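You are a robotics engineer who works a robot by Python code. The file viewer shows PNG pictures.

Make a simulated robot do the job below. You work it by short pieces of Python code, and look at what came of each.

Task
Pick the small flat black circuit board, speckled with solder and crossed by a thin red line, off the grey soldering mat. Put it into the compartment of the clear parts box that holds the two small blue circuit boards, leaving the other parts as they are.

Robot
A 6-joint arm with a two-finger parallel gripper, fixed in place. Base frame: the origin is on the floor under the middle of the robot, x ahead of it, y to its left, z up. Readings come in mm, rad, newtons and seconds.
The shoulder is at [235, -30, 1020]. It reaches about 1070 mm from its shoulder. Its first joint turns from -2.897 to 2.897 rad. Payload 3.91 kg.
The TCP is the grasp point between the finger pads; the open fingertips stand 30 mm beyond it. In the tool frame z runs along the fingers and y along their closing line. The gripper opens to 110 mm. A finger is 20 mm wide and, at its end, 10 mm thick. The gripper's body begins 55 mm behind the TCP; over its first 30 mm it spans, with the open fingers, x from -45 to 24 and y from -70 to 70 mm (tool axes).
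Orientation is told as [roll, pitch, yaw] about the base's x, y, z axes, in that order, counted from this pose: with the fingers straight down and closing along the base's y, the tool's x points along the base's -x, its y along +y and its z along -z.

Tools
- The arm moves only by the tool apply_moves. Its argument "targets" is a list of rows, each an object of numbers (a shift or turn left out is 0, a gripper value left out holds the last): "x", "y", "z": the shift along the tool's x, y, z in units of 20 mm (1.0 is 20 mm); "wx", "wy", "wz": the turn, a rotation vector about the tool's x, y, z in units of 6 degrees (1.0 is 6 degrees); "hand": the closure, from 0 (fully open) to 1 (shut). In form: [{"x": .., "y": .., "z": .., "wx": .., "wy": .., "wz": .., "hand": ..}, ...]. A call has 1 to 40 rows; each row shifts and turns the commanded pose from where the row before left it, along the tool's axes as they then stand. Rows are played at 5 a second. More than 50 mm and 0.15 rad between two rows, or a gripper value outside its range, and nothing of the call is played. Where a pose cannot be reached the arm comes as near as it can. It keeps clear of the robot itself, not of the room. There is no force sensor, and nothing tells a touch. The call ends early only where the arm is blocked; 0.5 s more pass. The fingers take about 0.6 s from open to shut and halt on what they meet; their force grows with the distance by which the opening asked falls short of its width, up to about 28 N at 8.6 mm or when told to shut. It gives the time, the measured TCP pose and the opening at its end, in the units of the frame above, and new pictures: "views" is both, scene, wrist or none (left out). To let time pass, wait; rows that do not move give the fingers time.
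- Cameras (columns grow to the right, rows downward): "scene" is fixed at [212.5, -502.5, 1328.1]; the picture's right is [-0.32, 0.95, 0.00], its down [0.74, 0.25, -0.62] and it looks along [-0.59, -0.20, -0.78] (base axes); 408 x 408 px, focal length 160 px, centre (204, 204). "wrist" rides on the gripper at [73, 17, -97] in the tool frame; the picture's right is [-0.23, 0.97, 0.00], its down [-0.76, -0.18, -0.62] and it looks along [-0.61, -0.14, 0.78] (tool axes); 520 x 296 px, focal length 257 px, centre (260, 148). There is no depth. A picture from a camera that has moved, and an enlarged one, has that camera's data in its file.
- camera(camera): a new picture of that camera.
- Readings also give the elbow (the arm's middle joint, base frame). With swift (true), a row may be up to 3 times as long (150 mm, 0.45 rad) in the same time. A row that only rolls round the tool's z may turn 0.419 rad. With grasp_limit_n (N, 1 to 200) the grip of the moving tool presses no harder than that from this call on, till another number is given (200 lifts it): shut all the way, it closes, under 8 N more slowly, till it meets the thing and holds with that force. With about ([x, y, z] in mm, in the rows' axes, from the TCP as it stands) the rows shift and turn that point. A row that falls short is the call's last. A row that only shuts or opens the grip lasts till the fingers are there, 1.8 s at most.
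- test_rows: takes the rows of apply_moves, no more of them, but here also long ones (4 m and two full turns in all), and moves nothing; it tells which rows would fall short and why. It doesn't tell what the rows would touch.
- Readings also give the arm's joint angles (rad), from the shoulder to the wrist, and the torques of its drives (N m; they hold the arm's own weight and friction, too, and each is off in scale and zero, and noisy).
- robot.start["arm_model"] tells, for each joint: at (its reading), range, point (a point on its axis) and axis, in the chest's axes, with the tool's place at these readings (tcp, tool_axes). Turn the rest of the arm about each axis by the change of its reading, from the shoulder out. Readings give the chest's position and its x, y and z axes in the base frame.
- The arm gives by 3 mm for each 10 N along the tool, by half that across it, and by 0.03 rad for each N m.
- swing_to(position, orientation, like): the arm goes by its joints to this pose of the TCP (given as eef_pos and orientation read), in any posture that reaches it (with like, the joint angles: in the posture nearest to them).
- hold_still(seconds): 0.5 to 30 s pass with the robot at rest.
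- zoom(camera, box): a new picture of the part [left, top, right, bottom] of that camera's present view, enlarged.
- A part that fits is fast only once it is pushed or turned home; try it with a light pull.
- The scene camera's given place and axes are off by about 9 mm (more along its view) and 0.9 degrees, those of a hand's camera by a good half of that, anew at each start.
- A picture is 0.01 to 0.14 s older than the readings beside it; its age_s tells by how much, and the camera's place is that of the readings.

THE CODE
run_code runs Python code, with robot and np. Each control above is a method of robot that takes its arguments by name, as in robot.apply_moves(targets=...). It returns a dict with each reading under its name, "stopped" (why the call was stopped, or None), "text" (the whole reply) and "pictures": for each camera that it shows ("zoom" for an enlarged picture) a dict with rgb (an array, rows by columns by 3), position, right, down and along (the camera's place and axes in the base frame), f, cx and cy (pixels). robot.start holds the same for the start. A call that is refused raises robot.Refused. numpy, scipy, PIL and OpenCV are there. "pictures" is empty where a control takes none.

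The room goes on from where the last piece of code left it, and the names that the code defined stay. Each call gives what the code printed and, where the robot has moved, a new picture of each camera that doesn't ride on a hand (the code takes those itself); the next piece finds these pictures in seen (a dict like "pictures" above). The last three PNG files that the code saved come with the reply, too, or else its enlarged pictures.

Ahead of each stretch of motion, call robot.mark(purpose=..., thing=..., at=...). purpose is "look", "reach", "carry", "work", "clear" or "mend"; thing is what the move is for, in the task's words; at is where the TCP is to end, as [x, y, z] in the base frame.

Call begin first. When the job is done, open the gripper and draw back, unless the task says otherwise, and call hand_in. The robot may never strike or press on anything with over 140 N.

Request:
begin()

```text
The code runs in /workdir/runs/start0.
clock: 0.0
eef_pos: [-262.6, -490.0, 1082.8]
orientation: [0.0, 0.0, -0.002]
gripper_width: 109.8
joint angles: [2.395, 0.534, 0.0, 1.321, 0.0, 1.285, -2.395]
joint torques: [0.16, -28.61, -0.45, -10.09, 0.07, -0.4, 0.09]
elbow: [48.5, -201.7, 1369.6]
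chest position: [236.0, -0.3, 1020.9]
chest axes: [[1.0, -0.0004, 0.0], [0.0004, 1.0, 0.0001], [0.0, -0.0001, 1.0]]
at 0 s; pictures: scene
```

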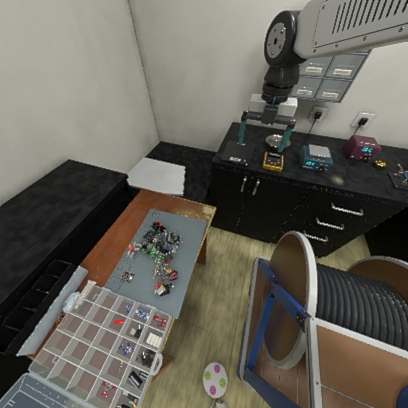

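```python
print(robot.start.keys())
print({k:v for k,v in robot.start.items() if k not in ('pictures',)})
from PIL import Image
def save(p,name,scale=1):
    im=Image.fromarray(np.asarray(p['rgb']).astype('uint8'))
    if scale!=1: im=im.resize((int(im.width*scale),int(im.height*scale)),Image.LANCZOS)
    im.save(name)
z1=robot.zoom(camera='scene',box=[110,205,210,305])['pictures']['zoom']
z2=robot.zoom(camera='scene',box=[60,280,188,408])['pictures']['zoom']
w0=robot.camera(camera='wrist')['pictures']['wrist']
print({k:v for k,v in z1.items() if k!='rgb'}, z1['rgb'].shape)
save(z1,'z1.png',2);save(z2,'z2.png',2);save(w0,'w0.png',2)
```

```text
dict_keys(['stopped', 'text', 'clock', 'eef_pos', 'orientation', 'gripper_width', 'joint angles', 'joint torques', 'elbow', 'chest position', 'chest axes', 'pictures', 'arm_model'])
{'stopped': None, 'text': 'clock: 0.0\neef_pos: [-262.6, -490.0, 1082.8]\norientation: [0.0, 0.0, -0.002]\ngripper_width: 109.8\njoint angles: [2.395, 0.534, 0.0, 1.321, 0.0, 1.285, -2.395]\njoint torques: [0.16, -28.61, -0.45, -10.09, 0.07, -0.4, 0.09]\nelbow: [48.5, -201.7, 1369.6]\nchest position: [236.0, -0.3, 1020.9]\nchest axes: [[1.0, -0.0004, 0.0], [0.0004, 1.0, 0.0001], [0.0, -0.0001, 1.0]]', 'clock': 0.0, 'eef_pos': [-262.6, -490.0, 1082.8], 'orientation': [0.0, 0.0, -0.002], 'gripper_width': 109.8, 'joint angles': [2.395, 0.534, 0.0, 1.321, 0.0, 1.285, -2.395], 'joint torques': [0.16, -28.61, -0.45, -10.09, 0.07, -0.4, 0.09], 'elbow': [48.5, -201.7, 1369.6], 'chest position': [236.0, -0.3, 1020.9], 'chest axes': [[1.0, -0.0004, 0.0], [0.0004, 1.0, 0.0001], [0.0, -0.0001, 1.0]], 'arm_model': {'at': [2.39512, 0.53442, 0.0, 1.32156, -0.00035, 1.28509, -2.39424], 'range': [[-2.86234, 2.86234], [-1.46608, 2.05949], [0.0, 0.0], [0.03491, 2.56563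], [-2.86234, 2.86234], [-2.00713, 2.00713], [-3.00197, 3.00197]], 'point': [[0.0, -29.9, -149.9], [0.0, -29.9, 0.1], [-48.3, -74.5, 111.1], [-187.0, -202.8, 349.0], [-292.5, -300.3, 350.0], [-498.5, -490.9, 267.8], [-498.5, -490.9, 197.8]], 'axis': [[0.0, -0.0001, -1.0], [0.679, -0.7341, 0.0001], [0.0, 0.0, 0.0], [0.679, -0.7341, 0.0001], [-0.7045, -0.6516, -0.2814], [0.6791, -0.7341, -0.0003], [-0.0005, -0.0001, -1.0]], 'slides': [False, False, False, False, False, False, False], 'tcp': [-498.6, -490.9, 62.8], 'tool_axes': [[-1.0, 0.0009, 0.0005], [0.0009, 1.0, -0.0001], [-0.0005, -0.0001, -1.0]]}}
{'position': array([ 212.5, -502.5, 1328.1]), 'right': array([-0.3179,  0.9481,  0.    ]), 'down': array([ 0.7425,  0.249 , -0.6219]), 'along': array([-0.5896, -0.1977, -0.7831]), 'f': 652.4, 'cx': 383.5, 'cy': -4.1, 'age_s': 0.093} (408, 408, 3)
at 0 s; pictures: z1.png, z2.png, w0.png
```

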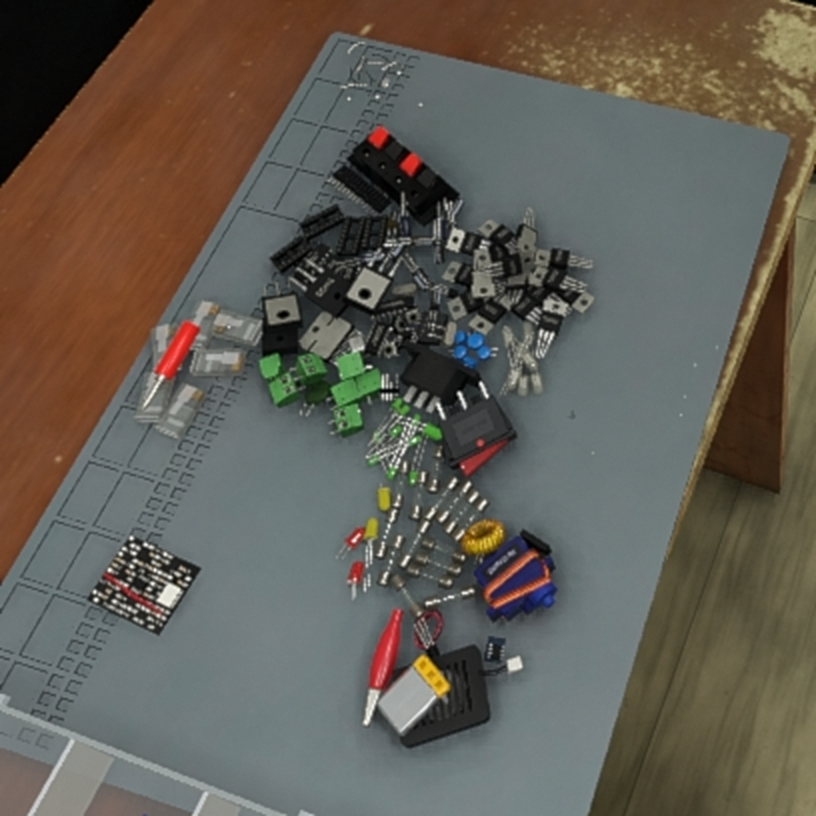

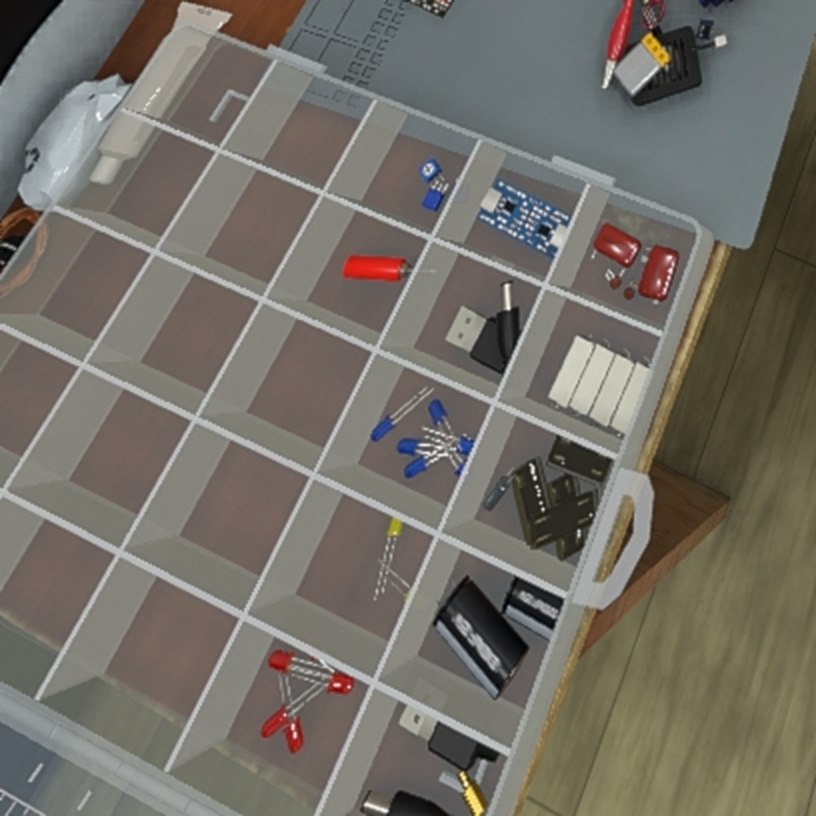

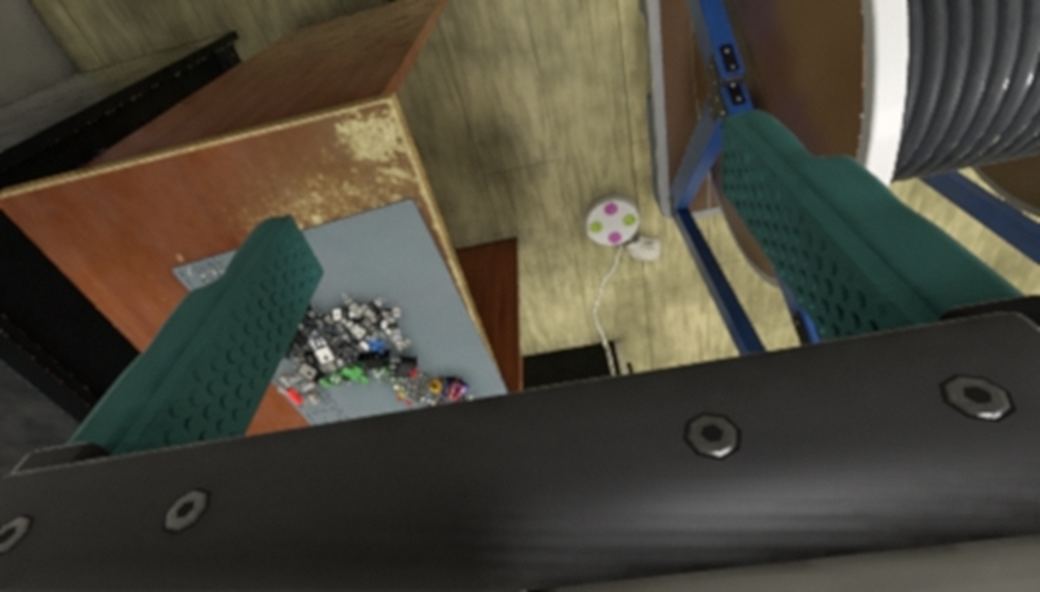

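```python
z3=robot.zoom(camera='scene',box=[112,260,146,294])['pictures']['zoom']
z4=robot.zoom(camera='scene',box=[118,290,168,340])['pictures']['zoom']
zw=robot.zoom(camera='wrist',box=[70,30,290,220])['pictures']['zoom']
save(z3,'z3.png',2);save(z4,'z4.png',2);save(zw,'zw.png',2)
for z in (z3,z4,zw,w0): print({k:v for k,v in z.items() if k!='rgb'}, z['rgb'].shape)
s0=robot.start['pictures']['scene']; print({k:v for k,v in s0.items() if k!='rgb'})
```

```text
{'position': array([ 212.5, -502.5, 1328.1]), 'right': array([-0.3179,  0.9481,  0.    ]), 'down': array([ 0.7425,  0.249 , -0.6219]), 'along': array([-0.5896, -0.1977, -0.7831]), 'f': 1918.8, 'cx': 1104.0, 'cy': -672.0, 'age_s': 0.093} (408, 408, 3)
{'position': array([ 212.5, -502.5, 1328.1]), 'right': array([-0.3179,  0.9481,  0.    ]), 'down': array([ 0.7425,  0.249 , -0.6219]), 'along': array([-0.5896, -0.1977, -0.7831]), 'f': 1304.8, 'cx': 701.8, 'cy': -701.8, 'age_s': 0.093} (408, 408, 3)
{'position': array([-336.7, -474.2, 1178.8]), 'right': array([0.2285, 0.9736, 0.001 ]), 'down': array([ 0.7621, -0.1794,  0.622 ]), 'along': array([ 0.6058, -0.1414, -0.783 ]), 'f': 399.7, 'cx': 384.6, 'cy': 183.8, 'age_s': 0.104} (296, 520, 3)
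{'position': array([-336.7, -474.2, 1178.8]), 'right': array([0.2285, 0.9736, 0.001 ]), 'down': array([ 0.7621, -0.1794,  0.622 ]), 'along': array([ 0.6058, -0.1414, -0.783 ]), 'f': 256.6, 'cx': 260.0, 'cy': 148.0, 'age_s': 0.104} (296, 520, 3)
{'position': array([ 212.5, -502.5, 1328.1]), 'right': array([-0.3179,  0.9481,  0.    ]), 'down': array([ 0.7425,  0.249 , -0.6219]), 'along': array([-0.5896, -0.1977, -0.7831]), 'f': 159.9, 'cx': 204.0, 'cy': 204.0, 'age_s': 0.093}
at 0 s; pictures: z3.png, z4.png, zw.png
```

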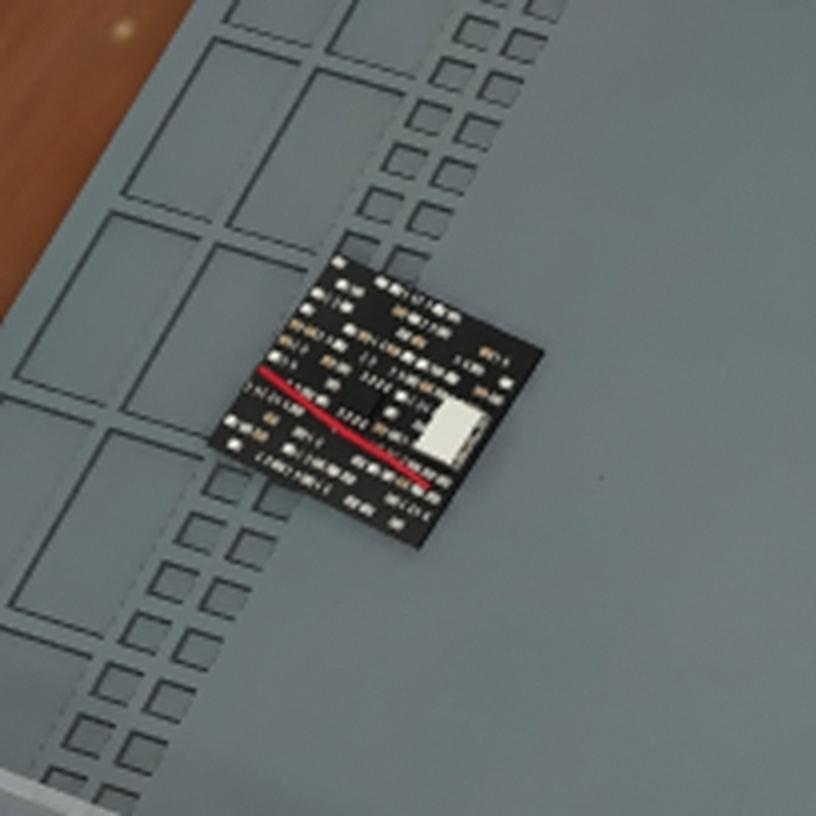

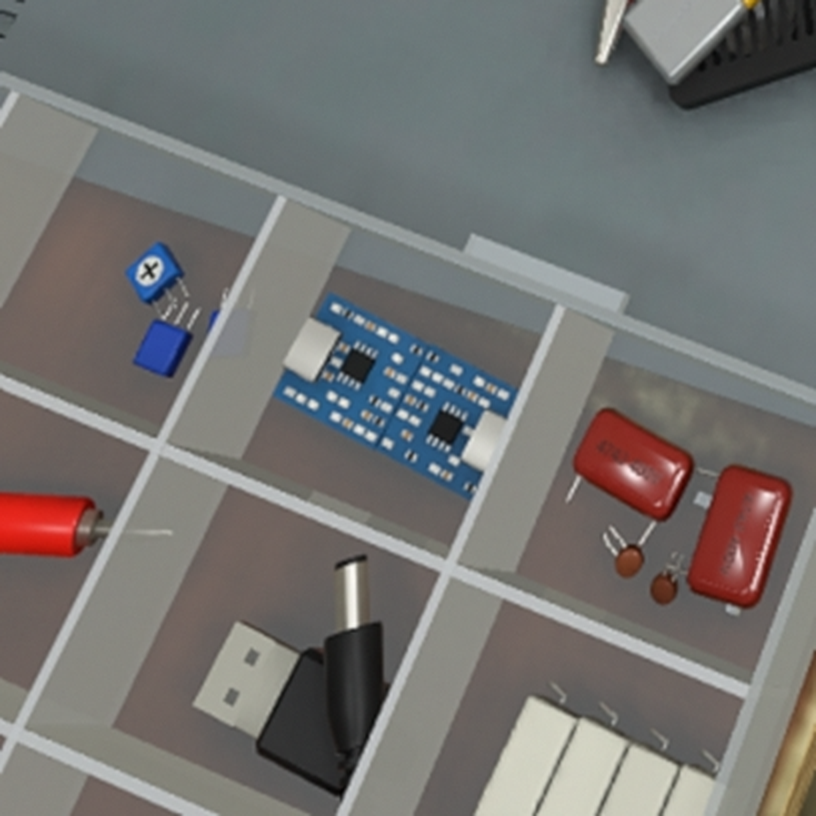

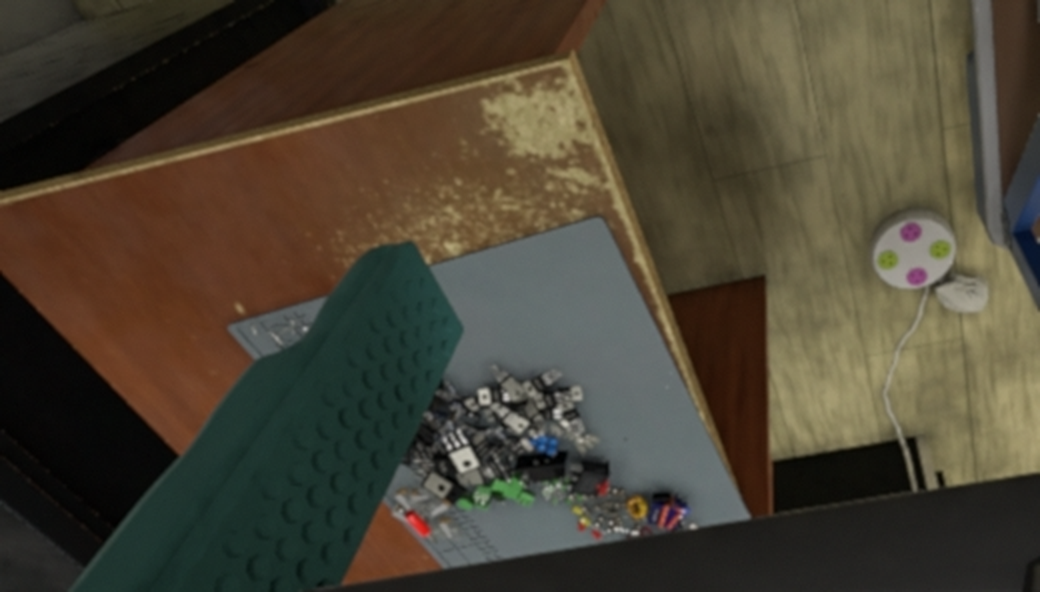

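```python
def ray(p,u,v,s=2):
    u=u/s;v=v/s
    d=np.array(p['along'])+np.array(p['right'])*(u-p['cx'])/p['f']+np.array(p['down'])*(v-p['cy'])/p['f']
    return np.array(p['position'],float),d/np.linalg.norm(d)
def tri(*rs):
    A=np.zeros((3,3));b=np.zeros(3)
    for o,d in rs:
        M=np.eye(3)-np.outer(d,d);A+=M;b+=M@o
    x=np.linalg.solve(A,b)
    return x,[round(float(np.linalg.norm(np.cross(x-o,d))),1) for o,d in rs]
def onz(p,u,v,z,s=2):
    o,d=ray(p,u,v,s);return o+d*(z-o[2])/d[2]
def proj(p,X,s=2):
    q=np.array(X)-p['position'];zz=q@p['along']
    return np.array([p['cx']+p['f']*(q@p['right'])/zz,p['cy']+p['f']*(q@p['down'])/zz])*s
np.set_printoptions(precision=1,suppress=True)
for a,b in [((789,134),(601,217)),((333,33),(229,326)),((572,414),(626,439)),((482,538),(637,508)),((366,293),(465,463)),((471,347),(545,445))]:
    print(tri(ray(z1,*a),ray(zw,*b)))
```

```text
(array([-139.2, -615.1,  749.8]), [7.6, 7.6])
(array([-122.5, -874.5,  753. ]), [8.8, 8.8])
(array([  34. , -661.3,  751.8]), [7.1, 7.1])
(array([  97.2, -673.3,  761.1]), [7.2, 7.2])
(array([  15.4, -773.1,  767.3]), [8.7, 8.7])
(array([  21.1, -717.3,  757.1]), [7.7, 7.7])
at 0 s; pictures: none, as the robot has not moved
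```

```python
bc=[onz(z3,u,v,753) for u,v in [(334,253),(545,351),(419,549),(208,441)]]
for i,c in enumerate(bc): 
    e=bc[(i+1)%4]-c; print(c,np.linalg.norm(e),np.degrees(np.arctan2(e[1],e[0])))
print(np.mean(bc,0))
for zt in (780,790,800):
    cc=[onz(z4,u,v,zt) for u,v in [(283,197),(561,305),(447,568),(158,447)]]
    print(zt,np.mean(cc,0))
    for i,c in enumerate(cc): 
        e=cc[(i+1)%4]-c; print(c,np.linalg.norm(e),np.degrees(np.arctan2(e[1],e[0])))
# vertical edges: top and bottom
for top,bot in [((283,197),(349,230)),((561,305),(613,335)),((158,447),(227,485)),((447,568),(500,600))]:
    B=onz(z4,*bot,750)
    o,d=ray(z4,*top)
    print(B,tri((o,d),(B,np.array([0,0,1.]))))
print([onz(z4,u,v,753) for u,v in [(331,293),(513,389),(470,496),(274,398)]])
print(robot.start['arm_model'])
```

```text
[ 143.3 -810.   753. ] 36.4618638689476 87.09979631111327
[ 145.1 -773.6  753. ] 27.755719646419706 -3.442164398100133
[ 172.8 -775.2  753. ] 36.25030575427521 -93.92231019214941
[ 170.4 -811.4  753. ] 27.1078762759268 177.00423650616293
[ 157.9 -792.5  753. ]
780 [ 232.2 -687.   780. ]
[ 213.6 -715.3  780. ] 55.87450036530733 91.50567231871239
[ 212.1 -659.4  780. ] 38.834421247874296 1.0470880053241158
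[ 251.  -658.7  780. ] 55.87605916766938 -88.71379495382659
[ 252.2 -714.6  780. ] 38.620408789996276 -178.9571577715541
790 [ 231.9 -683.6  790. ]
[ 213.6 -711.4  790. ] 54.8550787202552 91.50567231871234
[ 212.1 -656.6  790. ] 38.12589321926867 1.0470880053239884
[ 250.3 -655.9  790. ] 54.85660908250858 -88.71379495382659
[ 251.5 -710.7  790. ] 37.9157853856906 -178.9571577715544
800 [ 231.5 -680.3  800. ]
[ 213.6 -707.5  800. ] 53.83565707520307 91.50567231871234
[ 212.1 -653.7  800. ] 37.41736519066303 1.047088005324031
[ 249.6 -653.   800. ] 53.837158997347544 -88.71379495382659
[ 250.8 -706.8  800. ] 37.21116198138487 -178.95715777155414
[ 214.3 -712.1  750. ] (array([ 213.9, -712.1,  788.3]), [0.4, 0.4])
[ 213.2 -656.5  750. ] (array([ 212.7, -656.5,  790.1]), [0.5, 0.5])
[ 255.2 -711.1  750. ] (array([ 253.4, -711.4,  787.3]), [1.8, 1.8])
[ 254. -656.  750.] (array([ 252.3, -656.5,  786.4]), [1.8, 1.8])
[array([ 224. , -708.6,  753. ]), array([ 226.2, -668.9,  753. ]), array([ 242.6, -668. ,  753. ]), array([ 241.2, -709.4,  753. ])]
{'at': [2.39512, 0.53442, 0.0, 1.32156, -0.00035, 1.28509, -2.39424], 'range': [[-2.86234, 2.86234], [-1.46608, 2.05949], [0.0, 0.0], [0.03491, 2.56563], [-2.86234, 2.86234], [-2.00713, 2.00713], [-3.00197, 3.00197]], 'point': [[0.0, -29.9, -149.9], [0.0, -29.9, 0.1], [-48.3, -74.5, 111.1], [-187.0, -202.8, 349.0], [-292.5, -300.3, 350.0], [-498.5, -490.9, 267.8], [-498.5, -490.9, 197.8]], 'axis': [[0.0, -0.0001, -1.0], [0.679, -0.7341, 0.0001], [0.0, 0.0, 0.0], [0.679, -0.7341, 0.0001], [-0.7045, -0.6516, -0.2814], [0.6791, -0.7341, -0.0003], [-0.0005, -0.0001, -1.0]], 'slides': [False, False, False, False, False, False, False], 'tcp': [-498.6, -490.9, 62.8], 'tool_axes': [[-1.0, 0.0009, 0.0005], [0.0009, 1.0, -0.0001], [-0.0005, -0.0001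, -1.0]]}
at 0 s; pictures: none, as the robot has not moved
```

```python
g1=robot.zoom(camera='scene',box=[228,88,304,164])['pictures']['zoom']
g2=robot.zoom(camera='scene',box=[228,112,268,152])['pictures']['zoom']
g3=robot.zoom(camera='scene',box=[128,304,156,332])['pictures']['zoom']
save(g1,'g1.png',2);save(g2,'g2.png',2);save(g3,'g3.png',2)
```

```text
at 0 s; pictures: g1.png, g2.png, g3.png
```

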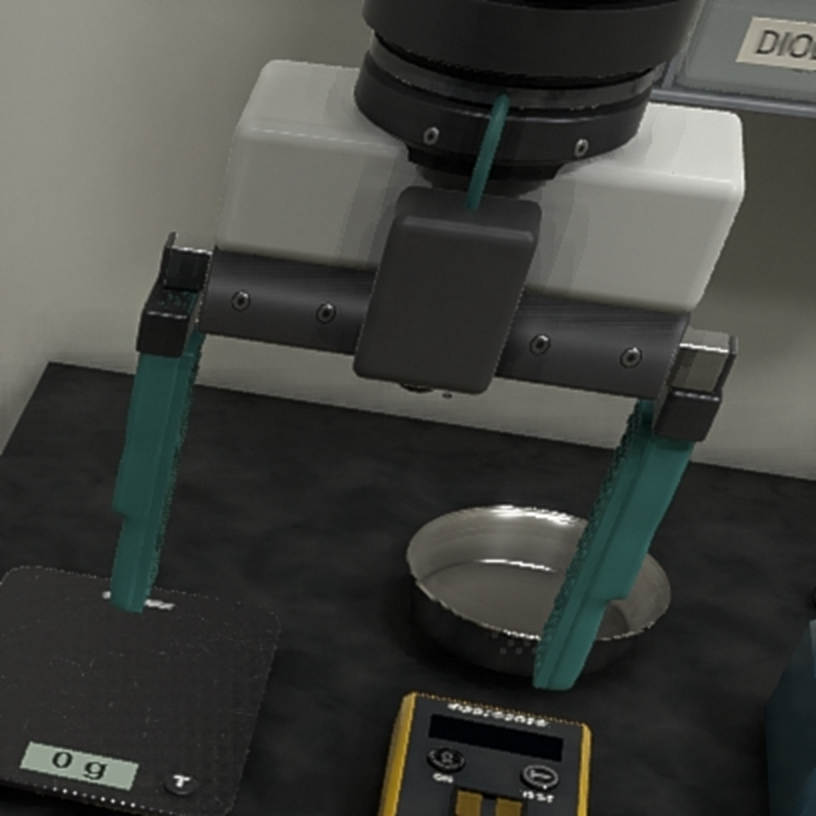

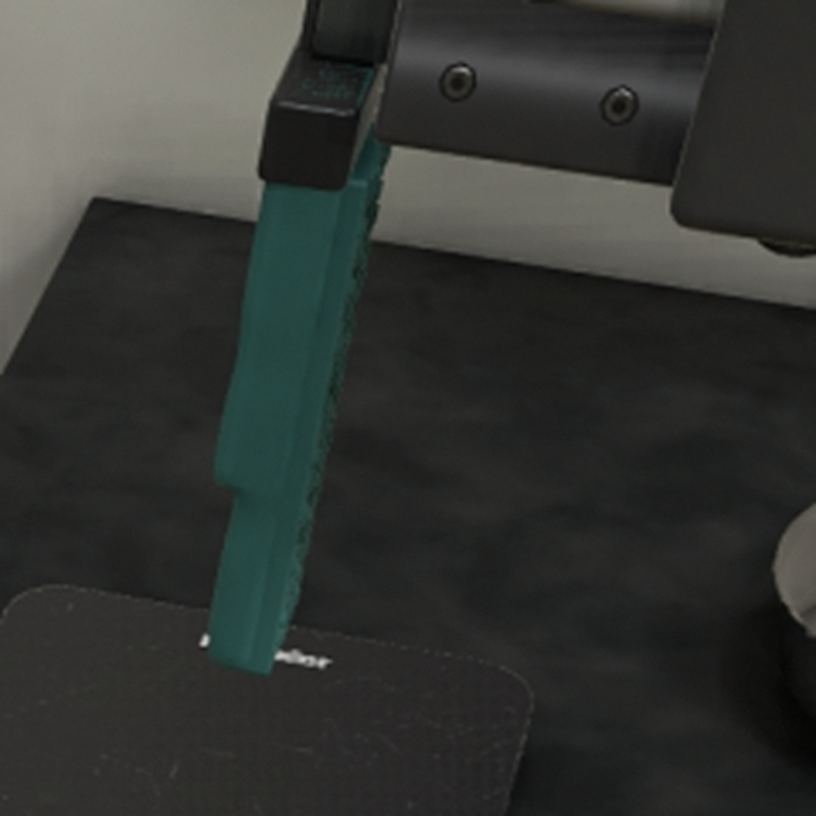

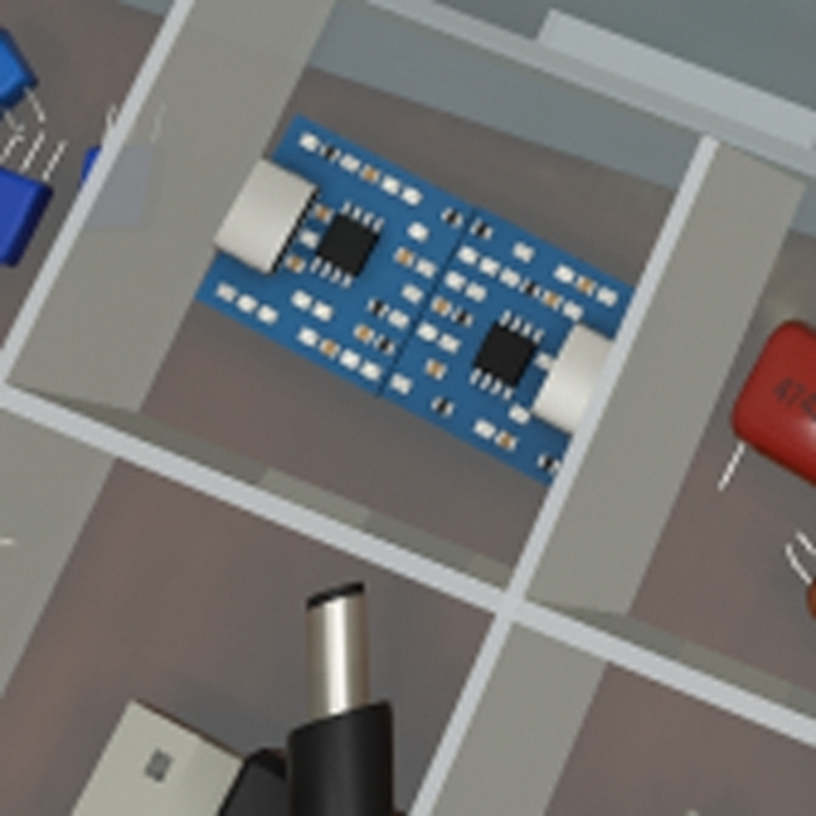

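```python
from scipy.spatial.transform import Rotation as Ro
R0=np.diag([-1.,1,-1])
def Rof(rpy): return Ro.from_euler('xyz',rpy).as_matrix()@R0
cmd={'p':np.array(robot.start['eef_pos'],float),'R':Rof(robot.start['orientation']),'h':0.0}
def mkrows(poses,hands=None):
    p,R=cmd['p'].copy(),cmd['R'].copy();rows=[]
    for i,(q,Q) in enumerate(poses):
        d=R.T@(q-p)/20; w=Ro.from_matrix(R.T@Q).as_rotvec()/np.radians(6)
        r=dict(x=d[0],y=d[1],z=d[2],wx=w[0],wy=w[1],wz=w[2])
        if hands is not None: r['hand']=hands[i]
        rows.append({k:float(v) for k,v in r.items()});p,R=q,Q
    return rows
def ease(t): return 0.5-0.5*np.cos(np.pi*t)
def bez(P,t):
    P=[np.array(x,float) for x in P]
    while len(P)>1: P=[(1-t)*a+t*b for a,b in zip(P[:-1],P[1:])]
    return P[0]
def path(ctrl,Q,n,rot=(0,1)):
    P=[cmd['p']]+list(ctrl)
    ts=np.linspace(0,1,400);pts=np.array([bez(P,t) for t in ts])
    L=np.r_[0,np.cumsum(np.linalg.norm(np.diff(pts,axis=0),axis=1))]
    rv=Ro.from_matrix(cmd['R'].T@Q).as_rotvec();out=[]
    for i in range(1,n+1):
        s=ease(i/n);t=np.interp(s*L[-1],L,ts) if L[-1]>0 else s
        a=np.clip((s-rot[0])/(rot[1]-rot[0]),0,1)
        out.append((bez(P,t),cmd['R']@Ro.from_rotvec(rv*a).as_matrix()))
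    return out
def go(poses,hands=None,**kw):
    r=robot.apply_moves(targets=mkrows(poses,hands),**kw)
    cmd['p'],cmd['R']=poses[-1][0].copy(),poses[-1][1].copy()
    if hands is not None: cmd['h']=hands[-1]
    print(r['text']);print('cmd',cmd['p'],'stopped',r['stopped']);return r
fL0=robot.zoom(camera='wrist',box=[95,100,182,149.5])['pictures']['zoom']
fR0=robot.zoom(camera='wrist',box=[340,48,427,97.5])['pictures']['zoom']
save(fL0,'fL0.png',2);save(fR0,'fR0.png',2)
Q1=Rof([0,0,np.radians(-93.3)])
P1=path([[40,-720,1040],[158,-792,960],[158,-792,885]],Q1,21)
rows=mkrows(P1)
print(max(np.linalg.norm([r['x'],r['y'],r['z']])*20 for r in rows),max(abs(r['wz'])*np.radians(6) for r in rows))
print(robot.test_rows(targets=rows)['text'])
```

```text
43.449152989320154 0.12154044072466322
every row is in reach
at 0 s; pictures: scene, fL0.png, fR0.png
```

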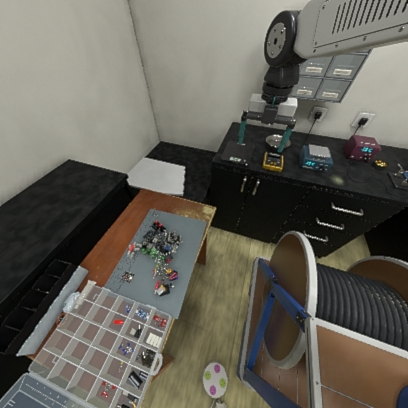

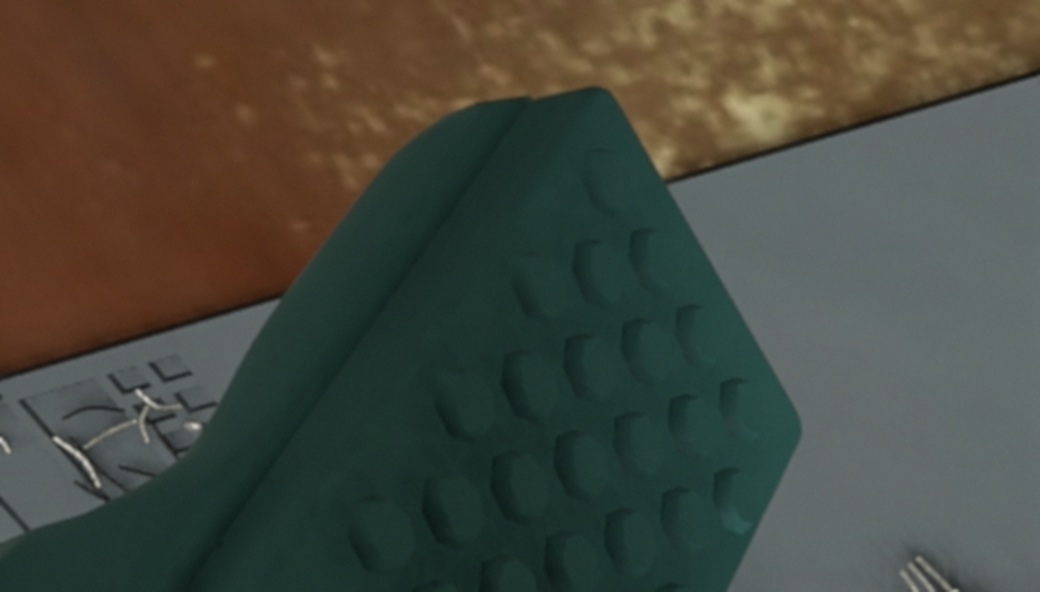

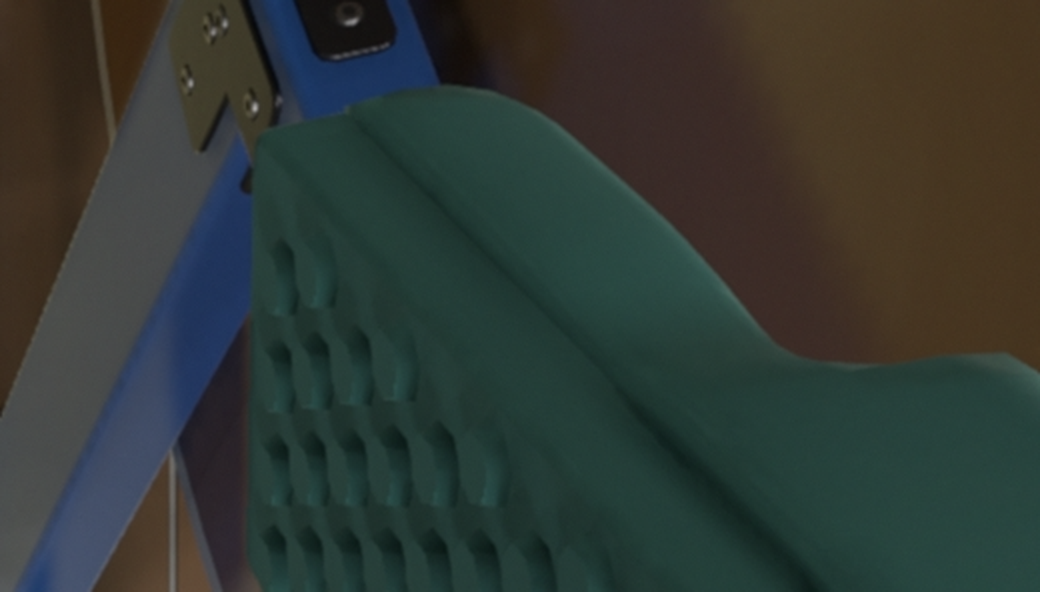

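```python
robot.mark(purpose='reach',thing='small flat black circuit board',at=[158,-792,782])
hs=[0.58*ease(min(1,(i+1)/17)) for i in range(len(P1))]
r1=go(P1,hs,views='wrist')
w1=r1['pictures']['wrist'];save(w1,'w1.png',2)
c=proj(w1,[158,-792,753],1);print(c)
b1=robot.zoom(camera='wrist',box=[c[0]-70,max(0,c[1]-40),c[0]+70,max(0,c[1]-40)+80])['pictures']['zoom'];save(b1,'b1.png',2)
```

```text
clock: 4.8
eef_pos: [158.2, -792.2, 884.2]
orientation: [-0.005, 0.002, -1.628]
gripper_width: 45.8
joint angles: [1.672, 0.913, 0.0, 1.134, -0.003, 1.096, -0.042]
joint torques: [-0.21, -35.67, -1.0, -8.34, 0.1, -0.46, 0.05]
elbow: [196.5, -394.4, 1250.7]
joints allow a turn about the tool's z of: [2.967, -2.967]
chest position: [236.1, -0.3, 1020.9]
chest axes: [[1.0, 0.0, -0.0001], [0.0, 1.0, 0.0002], [0.0001, -0.0002, 1.0]]
cmd [ 158. -792.  885.] stopped None
[261.5  53.2]
at 5 s; pictures: scene, w1.png, b1.png
```

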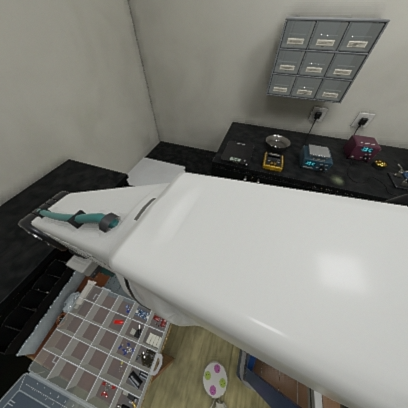

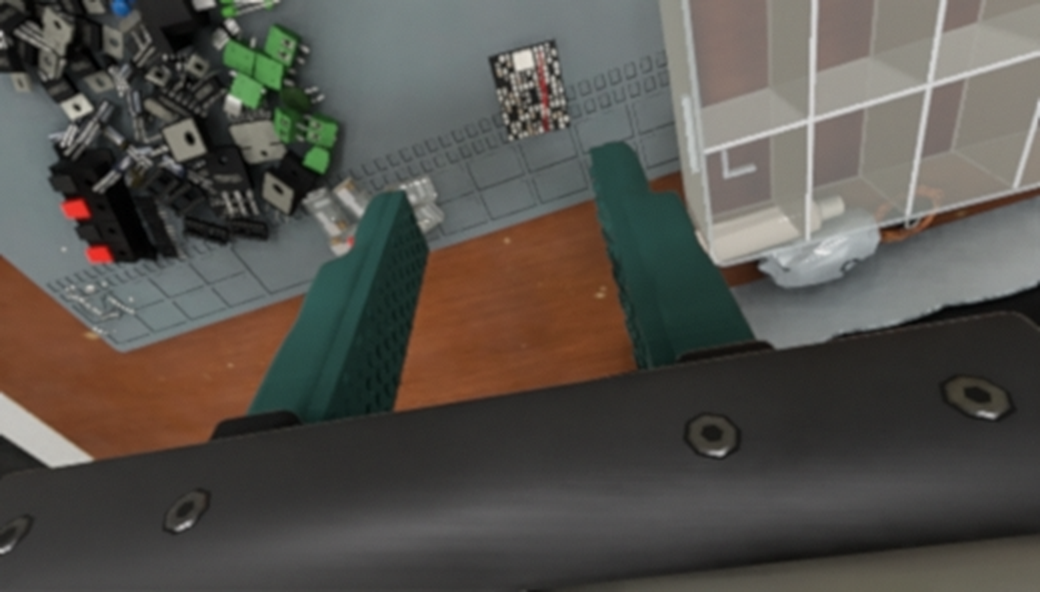

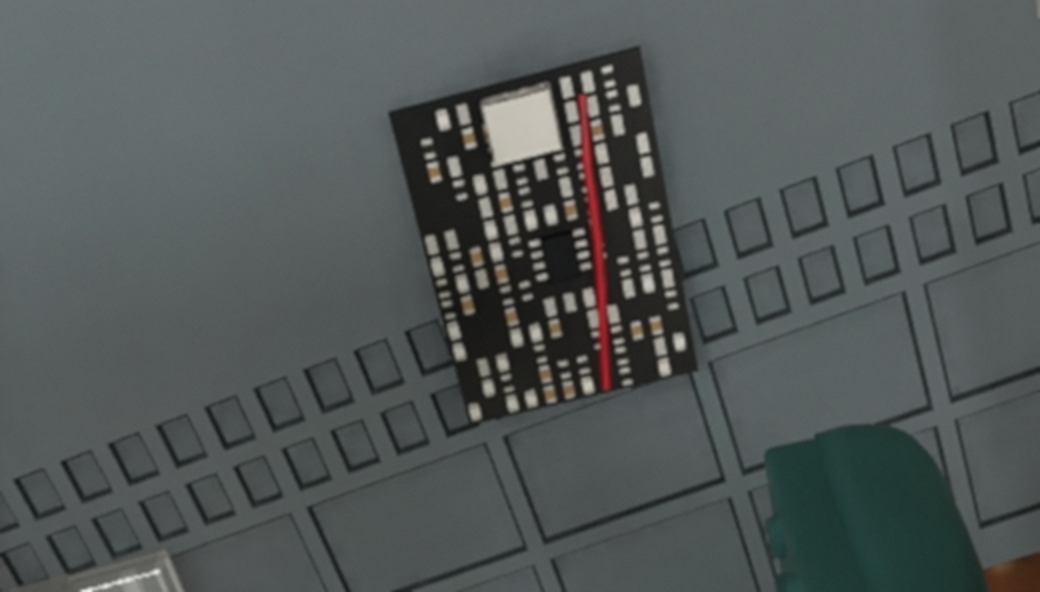

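```python
fL1=robot.zoom(camera='wrist',box=[160,86,247,135.5])['pictures']['zoom']
fR1=robot.zoom(camera='wrist',box=[270,62,357,111.5])['pictures']['zoom']
b1z=robot.zoom(camera='wrist',box=[216,17,314,73])['pictures']['zoom']
save(fL1,'fL1.png',2);save(fR1,'fR1.png',2);save(b1z,'b1z.png',2)
wc=[(470,423),(389,111),(640,45),(697,371)]
sc=[(334,253),(545,351),(419,549),(208,441)]
for a,b in zip(wc,sc): print(tri(ray(b1,*a),ray(z3,*b)), onz(b1,*a,752))
# mat features against the first wrist picture
print(tri(ray(w1,122,351),ray(zw,229,326)))
```

```text
(array([ 148.8, -795.8,  778.7]), [2.4, 2.4]) [ 147.7 -805.4  752. ]
(array([ 149.7, -764.4,  771.9]), [2.3, 2.3]) [ 149.6 -768.5  752. ]
(array([ 176.4, -763.6,  778.7]), [1.8, 1.8]) [ 178.1 -769.9  752. ]
(array([ 174.9, -790.6,  793.1]), [1.7, 1.7]) [ 176.1 -807.   752. ]
(array([-125.1, -872.4,  756.5]), [7.7, 7.7])
at 5 s; pictures: fL1.png, fR1.png, b1z.png
```

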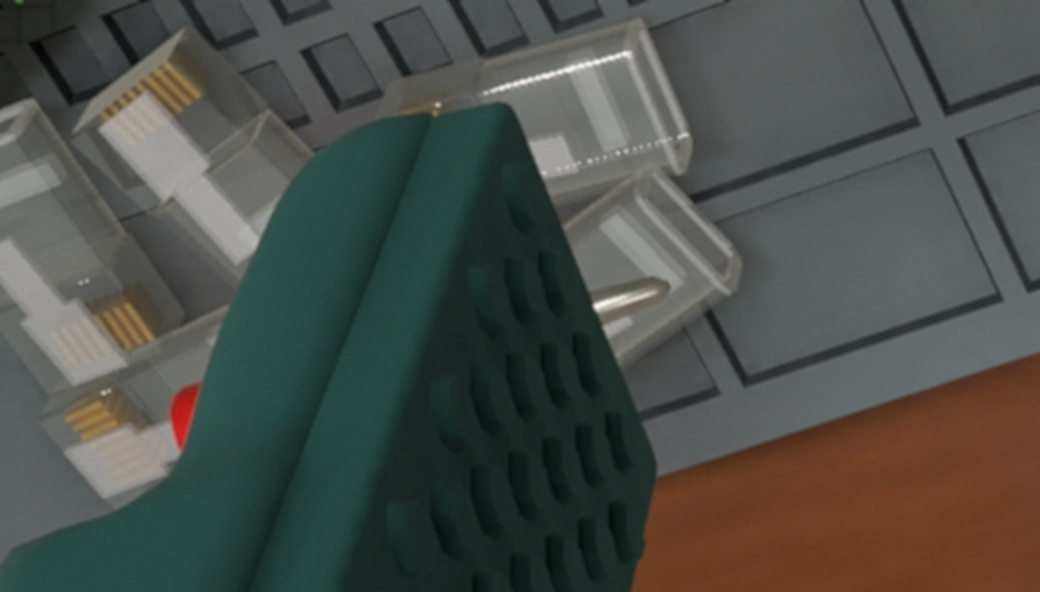

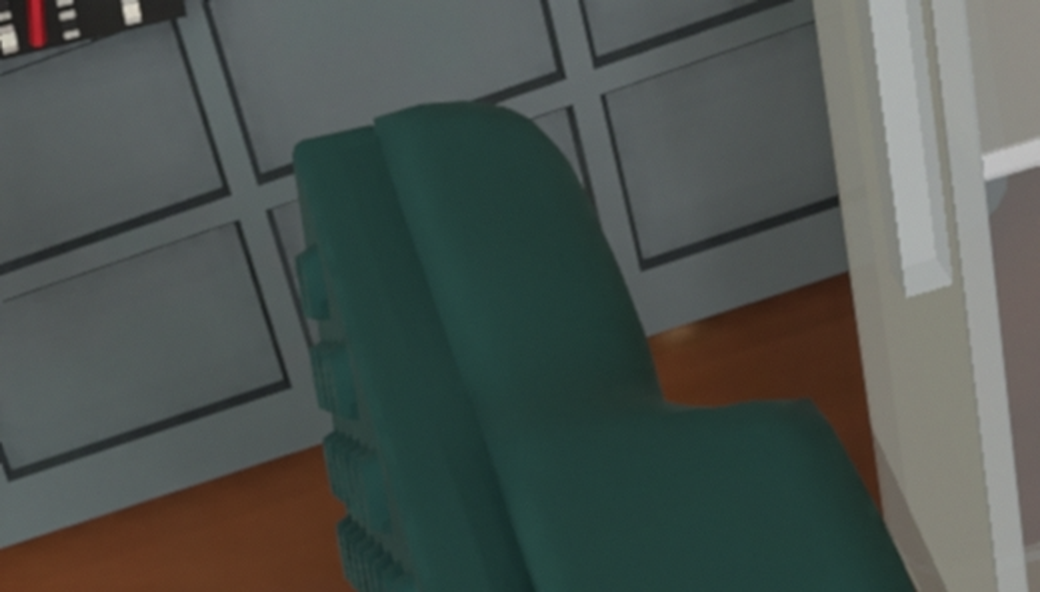

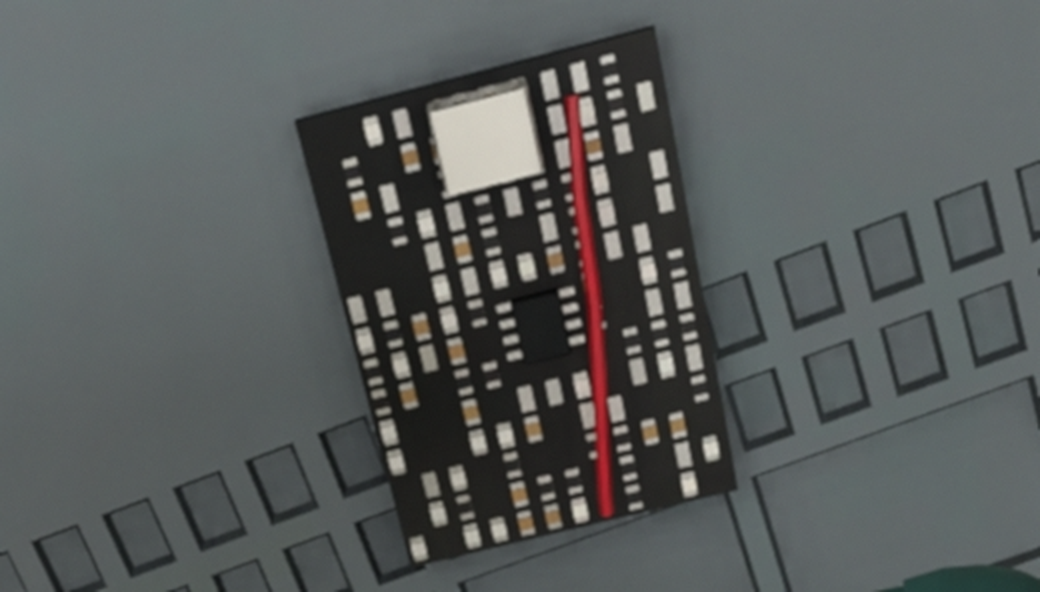

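```python
def totool(r,rd):
    R=Rof(rd['orientation']);p=np.array(rd['eef_pos'])
    return R.T@(r[0]-p),R.T@r[1]
def sh(r,dy): return (r[0]+np.array([0,dy,0]),r[1])
np.set_printoptions(precision=2,suppress=True)
print(totool(ray(w0,520,296),robot.start),totool(ray(w1,520,296),r1))
W0,W1=110,46.2
for nm,pa,a,pb,b,sg in [('Lnear',fL0,(605,87),fL1,(505,102),-1),('Lfar',fL0,(803,430),fL1,(657,466),-1),('Rnear',fR0,(256,135),fR1,(294,143),1),('Lseam',fL0,(531,97),fL1,(434,113),-1),('Rseam',fR0,(348,108),fR1,(374,119),1)]:
    print(nm,tri(sh(totool(ray(pa,*a),robot.start),-sg*W0/2),sh(totool(ray(pb,*b),r1),-sg*W1/2)))
```

```text
(array([ 74.13,  15.65, -96.  ]), array([-0.61, -0.14,  0.78])) (array([ 73.22,  15.47, -95.93]), array([-0.61, -0.14,  0.78]))
Lnear (array([21.84, -3.25, 23.21]), [0.4, 0.4])
Lfar (array([ 3.13, -2.92, 22.64]), [0.3, 0.3])
Rnear (array([21.17, -2.09, 25.14]), [0.5, 0.5])
Lseam (array([22.6 , -5.92, 22.02]), [0.4, 0.4])
Rseam (array([21.76,  1.18, 24.39]), [0.5, 0.5])
at 5 s; pictures: none, as the robot has not moved
```

```python
np.set_printoptions(precision=4,suppress=True)
def Rc(p): return np.array([p['right'],p['down'],p['along']]).T
for p,rd in ((w0,robot.start),(fL0,robot.start),(w1,r1),(fL1,r1)):
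    R=Rof(rd['orientation']);print(R.T@(p['position']-np.array(rd['eef_pos'])),'\n',(R.T@Rc(p)).T, p['f'],p['cx'],p['cy'])
rr=robot.camera(camera='wrist');print(rr['text'])
M=Rof(robot.start['orientation']).T@Rc(w0)
def rayT(p,u,v,s=2):
    d=M@np.array([(u/s-p['cx'])/p['f'],(v/s-p['cy'])/p['f'],1]);return np.array([73.,17,-97]),d/np.linalg.norm(d)
for nm,pa,a,pb,b,sg in [('Lnear',fL0,(605,87),fL1,(505,102),-1),('Lfar',fL0,(803,430),fL1,(657,466),-1),('Rnear',fR0,(256,135),fR1,(294,143),1),('Lseam',fL0,(531,97),fL1,(434,113),-1),('Rseam',fR0,(348,108),fR1,(374,119),1)]:
    print(nm,tri(sh(rayT(pa,*a),-sg*W0/2),sh(rayT(pb,*b),-sg*W1/2)))
```

```text
[ 74.1315  15.6518 -96.    ] 
 [[-0.2266  0.9741 -0.001 ]
 [-0.7625 -0.1779 -0.622 ]
 [-0.6061 -0.1402  0.783 ]] 256.6 260.0 148.0
[ 74.1315  15.6518 -96.    ] 
 [[-0.2266  0.9741 -0.001 ]
 [-0.7625 -0.1779 -0.622 ]
 [-0.6061 -0.1402  0.783 ]] 1533.5 986.2 287.0
[ 73.2233  15.4712 -95.9323] 
 [[-0.2273  0.9738 -0.0031]
 [-0.7616 -0.1798 -0.6225]
 [-0.6067 -0.1391  0.7826]] 256.6 260.0 148.0
[ 73.2233  15.4712 -95.9323] 
 [[-0.2273  0.9738 -0.0031]
 [-0.7616 -0.1798 -0.6225]
 [-0.6067 -0.1391  0.7826]] 1533.5 597.7 370.6
taken
Lnear (array([20.831 , -2.2987, 23.0289]), [0.1, 0.1])
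Lfar (array([ 1.9723, -1.96  , 22.479 ]), [0.1, 0.1])
Rnear (array([20.4716, -0.7407, 24.3374]), [0.0, 0.0])
Lseam (array([21.5729, -5.0178, 21.8825]), [0.0, 0.0])
Rseam (array([21.0478,  2.5439, 23.6324]), [0.0, 0.0])
at 5 s; pictures: none, as the robot has not moved
```

```python
np.set_printoptions(precision=2,suppress=True)
Cm=np.array([73.,17,-97])+np.array([-11.4,1.5,6.7])
def fix(p,pos,R):
    q=dict(p);q['position']=np.array(pos)+R@Cm;A=R@M;q['right'],q['down'],q['along']=A[:,0],A[:,1],A[:,2];return q
def fixp(p):
    R=Rc(p)@M.T; pos=p['position']-R@np.array([73.7,15.55,-96.]); return fix(p,pos,R)
b1c=fixp(b1z);zwc=fixp(zw);w1c=fixp(w1);fL0c=fixp(fL0)
wc=[(418,566),(295,120),(654,26),(738,488)]
for z in (745,750,755,760):
    B=np.array([onz(b1c,*a,z) for a in wc]);E=np.roll(B,-1,0)-B
    print(z,B.mean(0),np.linalg.norm(E,axis=1),np.degrees(np.arctan2(E[:,1],E[:,0])))
print(tri(ray(w1c,122,351),ray(zwc,229,326)))
print(tri(ray(w1c,181,138),ray(zwc,465,463)))
print(tri(ray(w1c,278,191),ray(zwc,438,486)))
# scene camera check on the fingertips at the start
for sg in(-1,1):
    for x in (-10,10):
        X=np.array(robot.start['eef_pos'])+Rof(robot.start['orientation'])@np.array([x,sg*55,30]);print(sg,x,proj(g1,X))
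m1=robot.zoom(camera='wrist',box=[10,120,140,194])['pictures']['zoom'];save(m1,'m1.png',2)
```

```text
745 [ 165.09 -800.47  745.  ] [37.38 28.82 37.14 28.31] [ 87.98  -2.81 -92.82 177.68]
750 [ 165.42 -798.98  750.  ] [36.57 28.2  36.33 27.69] [ 87.98  -2.81 -92.82 177.68]
755 [ 165.76 -797.5   755.  ] [35.76 27.57 35.52 27.08] [ 87.98  -2.81 -92.82 177.68]
760 [ 166.1  -796.02  760.  ] [34.94 26.94 34.71 26.46] [ 87.98  -2.81 -92.82 177.68]
(array([-113.15, -875.57,  753.41]), [1.5, 1.5])
(array([  22.45, -772.15,  769.39]), [2.3, 2.3])
(array([  44.03, -806.24,  764.29]), [2.4, 2.4])
-1 -10 [113.05 608.69]
-1 10 [126.02 573.45]
1 -10 [505.65 678.75]
1 10 [509.72 640.24]
at 5 s; pictures: m1.png
```

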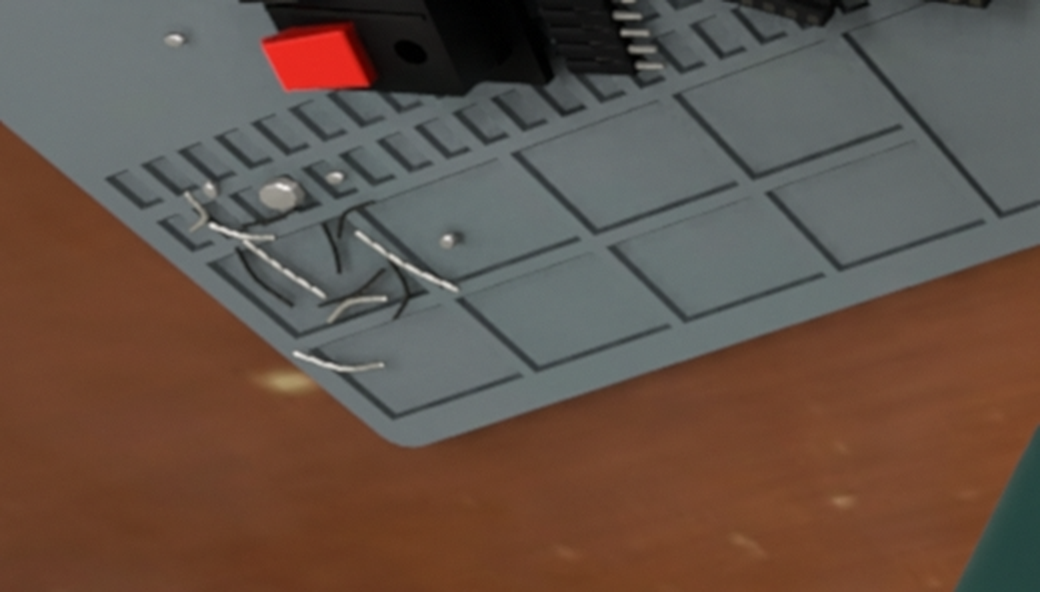

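```python
print('rim',onz(w1c,705,152,792),onz(w1c,678,5,792),'latch',onz(w1c,684,98,790),'foot',onz(w1c,670,100,755))
wall=min(onz(w1c,684,98,790)[0],onz(w1c,670,100,755)[0])
assert wall>165.7+23+13+4
Q2=Rof([0,0,np.radians(-92.4)])
robot.mark(purpose='reach',thing='small flat black circuit board',at=[165.7,-797.5,785])
r2=go(path([[165.7,-797.5,860],[165.7,-797.5,815]],Q2,6),views='wrist')
w2=r2['pictures']['wrist'];save(w2,'w2.png',2)
c=proj(fixp(w2),[165.7,-797.5,755],1);print(c)
b2=robot.zoom(camera='wrist',box=[c[0]-70,c[1]-40,c[0]+70,c[1]+40])['pictures']['zoom'];save(b2,'b2.png',2)
```

```text
rim [ 224.33 -825.19  792.  ] [ 219.48 -773.71  792.  ] latch [ 219.08 -803.89  790.  ] foot [ 220.7  -816.62  755.  ]
clock: 6.5
eef_pos: [165.3, -798.1, 813.8]
orientation: [0.001, -0.003, -1.611]
gripper_width: 45.8
joint angles: [1.663, 1.005, 0.0, 1.133, 0.0, 1.0, -0.052]
joint torques: [0.98, -35.04, -1.67, -9.16, 0.11, -0.52, 0.1]
elbow: [199.5, -416.6, 1215.0]
joints allow a turn about the tool's z of: [2.967, -2.967]
chest position: [236.1, -0.3, 1020.9]
chest axes: [[1.0, 0.0, -0.0001], [0.0, 1.0, 0.0002], [0.0001, -0.0002, 1.0]]
cmd [ 165.7 -797.5  815. ] stopped None
[249.72  73.78]
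at 6 s; pictures: scene, w2.png, b2.png
```

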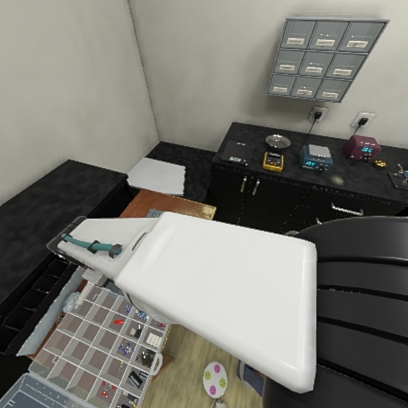

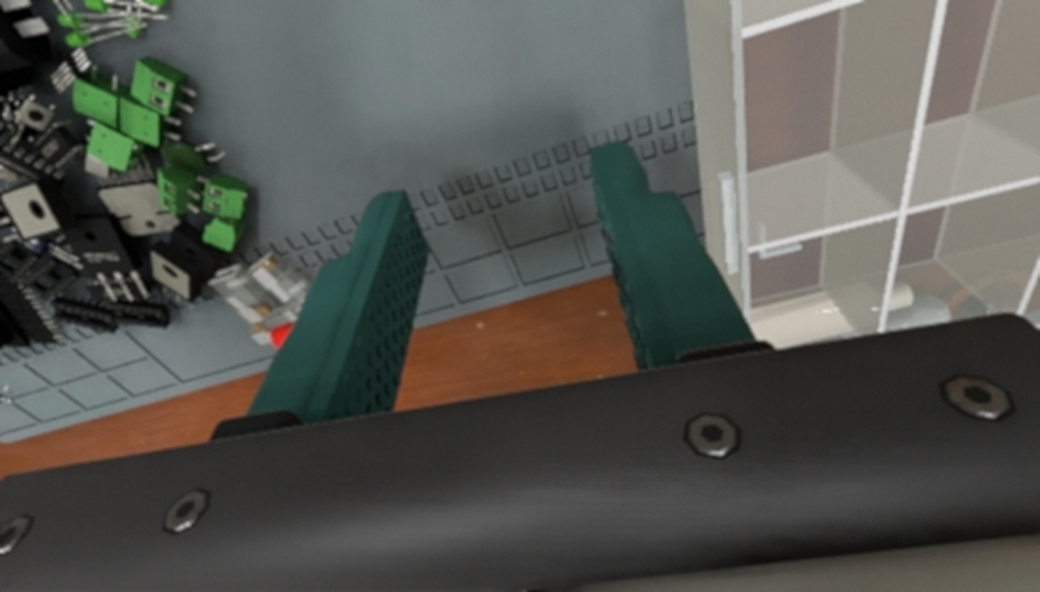

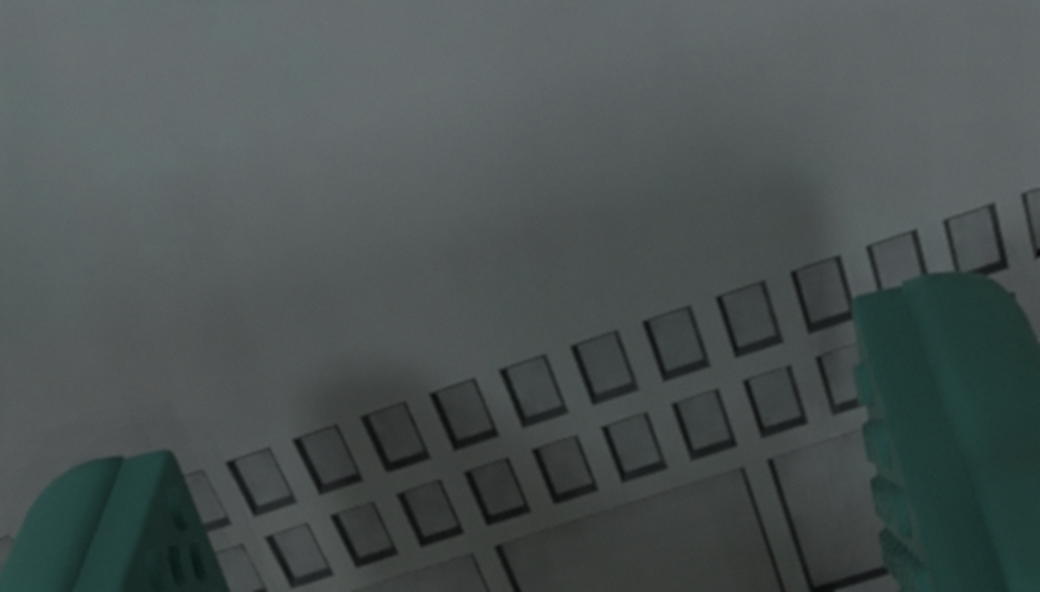

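```python
sA=robot.zoom(camera='scene',box=[20,180,248,408])['pictures']['zoom'];save(sA,'sA.png',2.4)
sB=robot.zoom(camera='scene',box=[70,270,190,390])['pictures']['zoom'];save(sB,'sB.png',2.4)
wA=robot.camera(camera='wrist')['pictures']['wrist'];save(wA,'wA.png',2)
```

```text
at 6 s; pictures: sA.png, sB.png, wA.png
```

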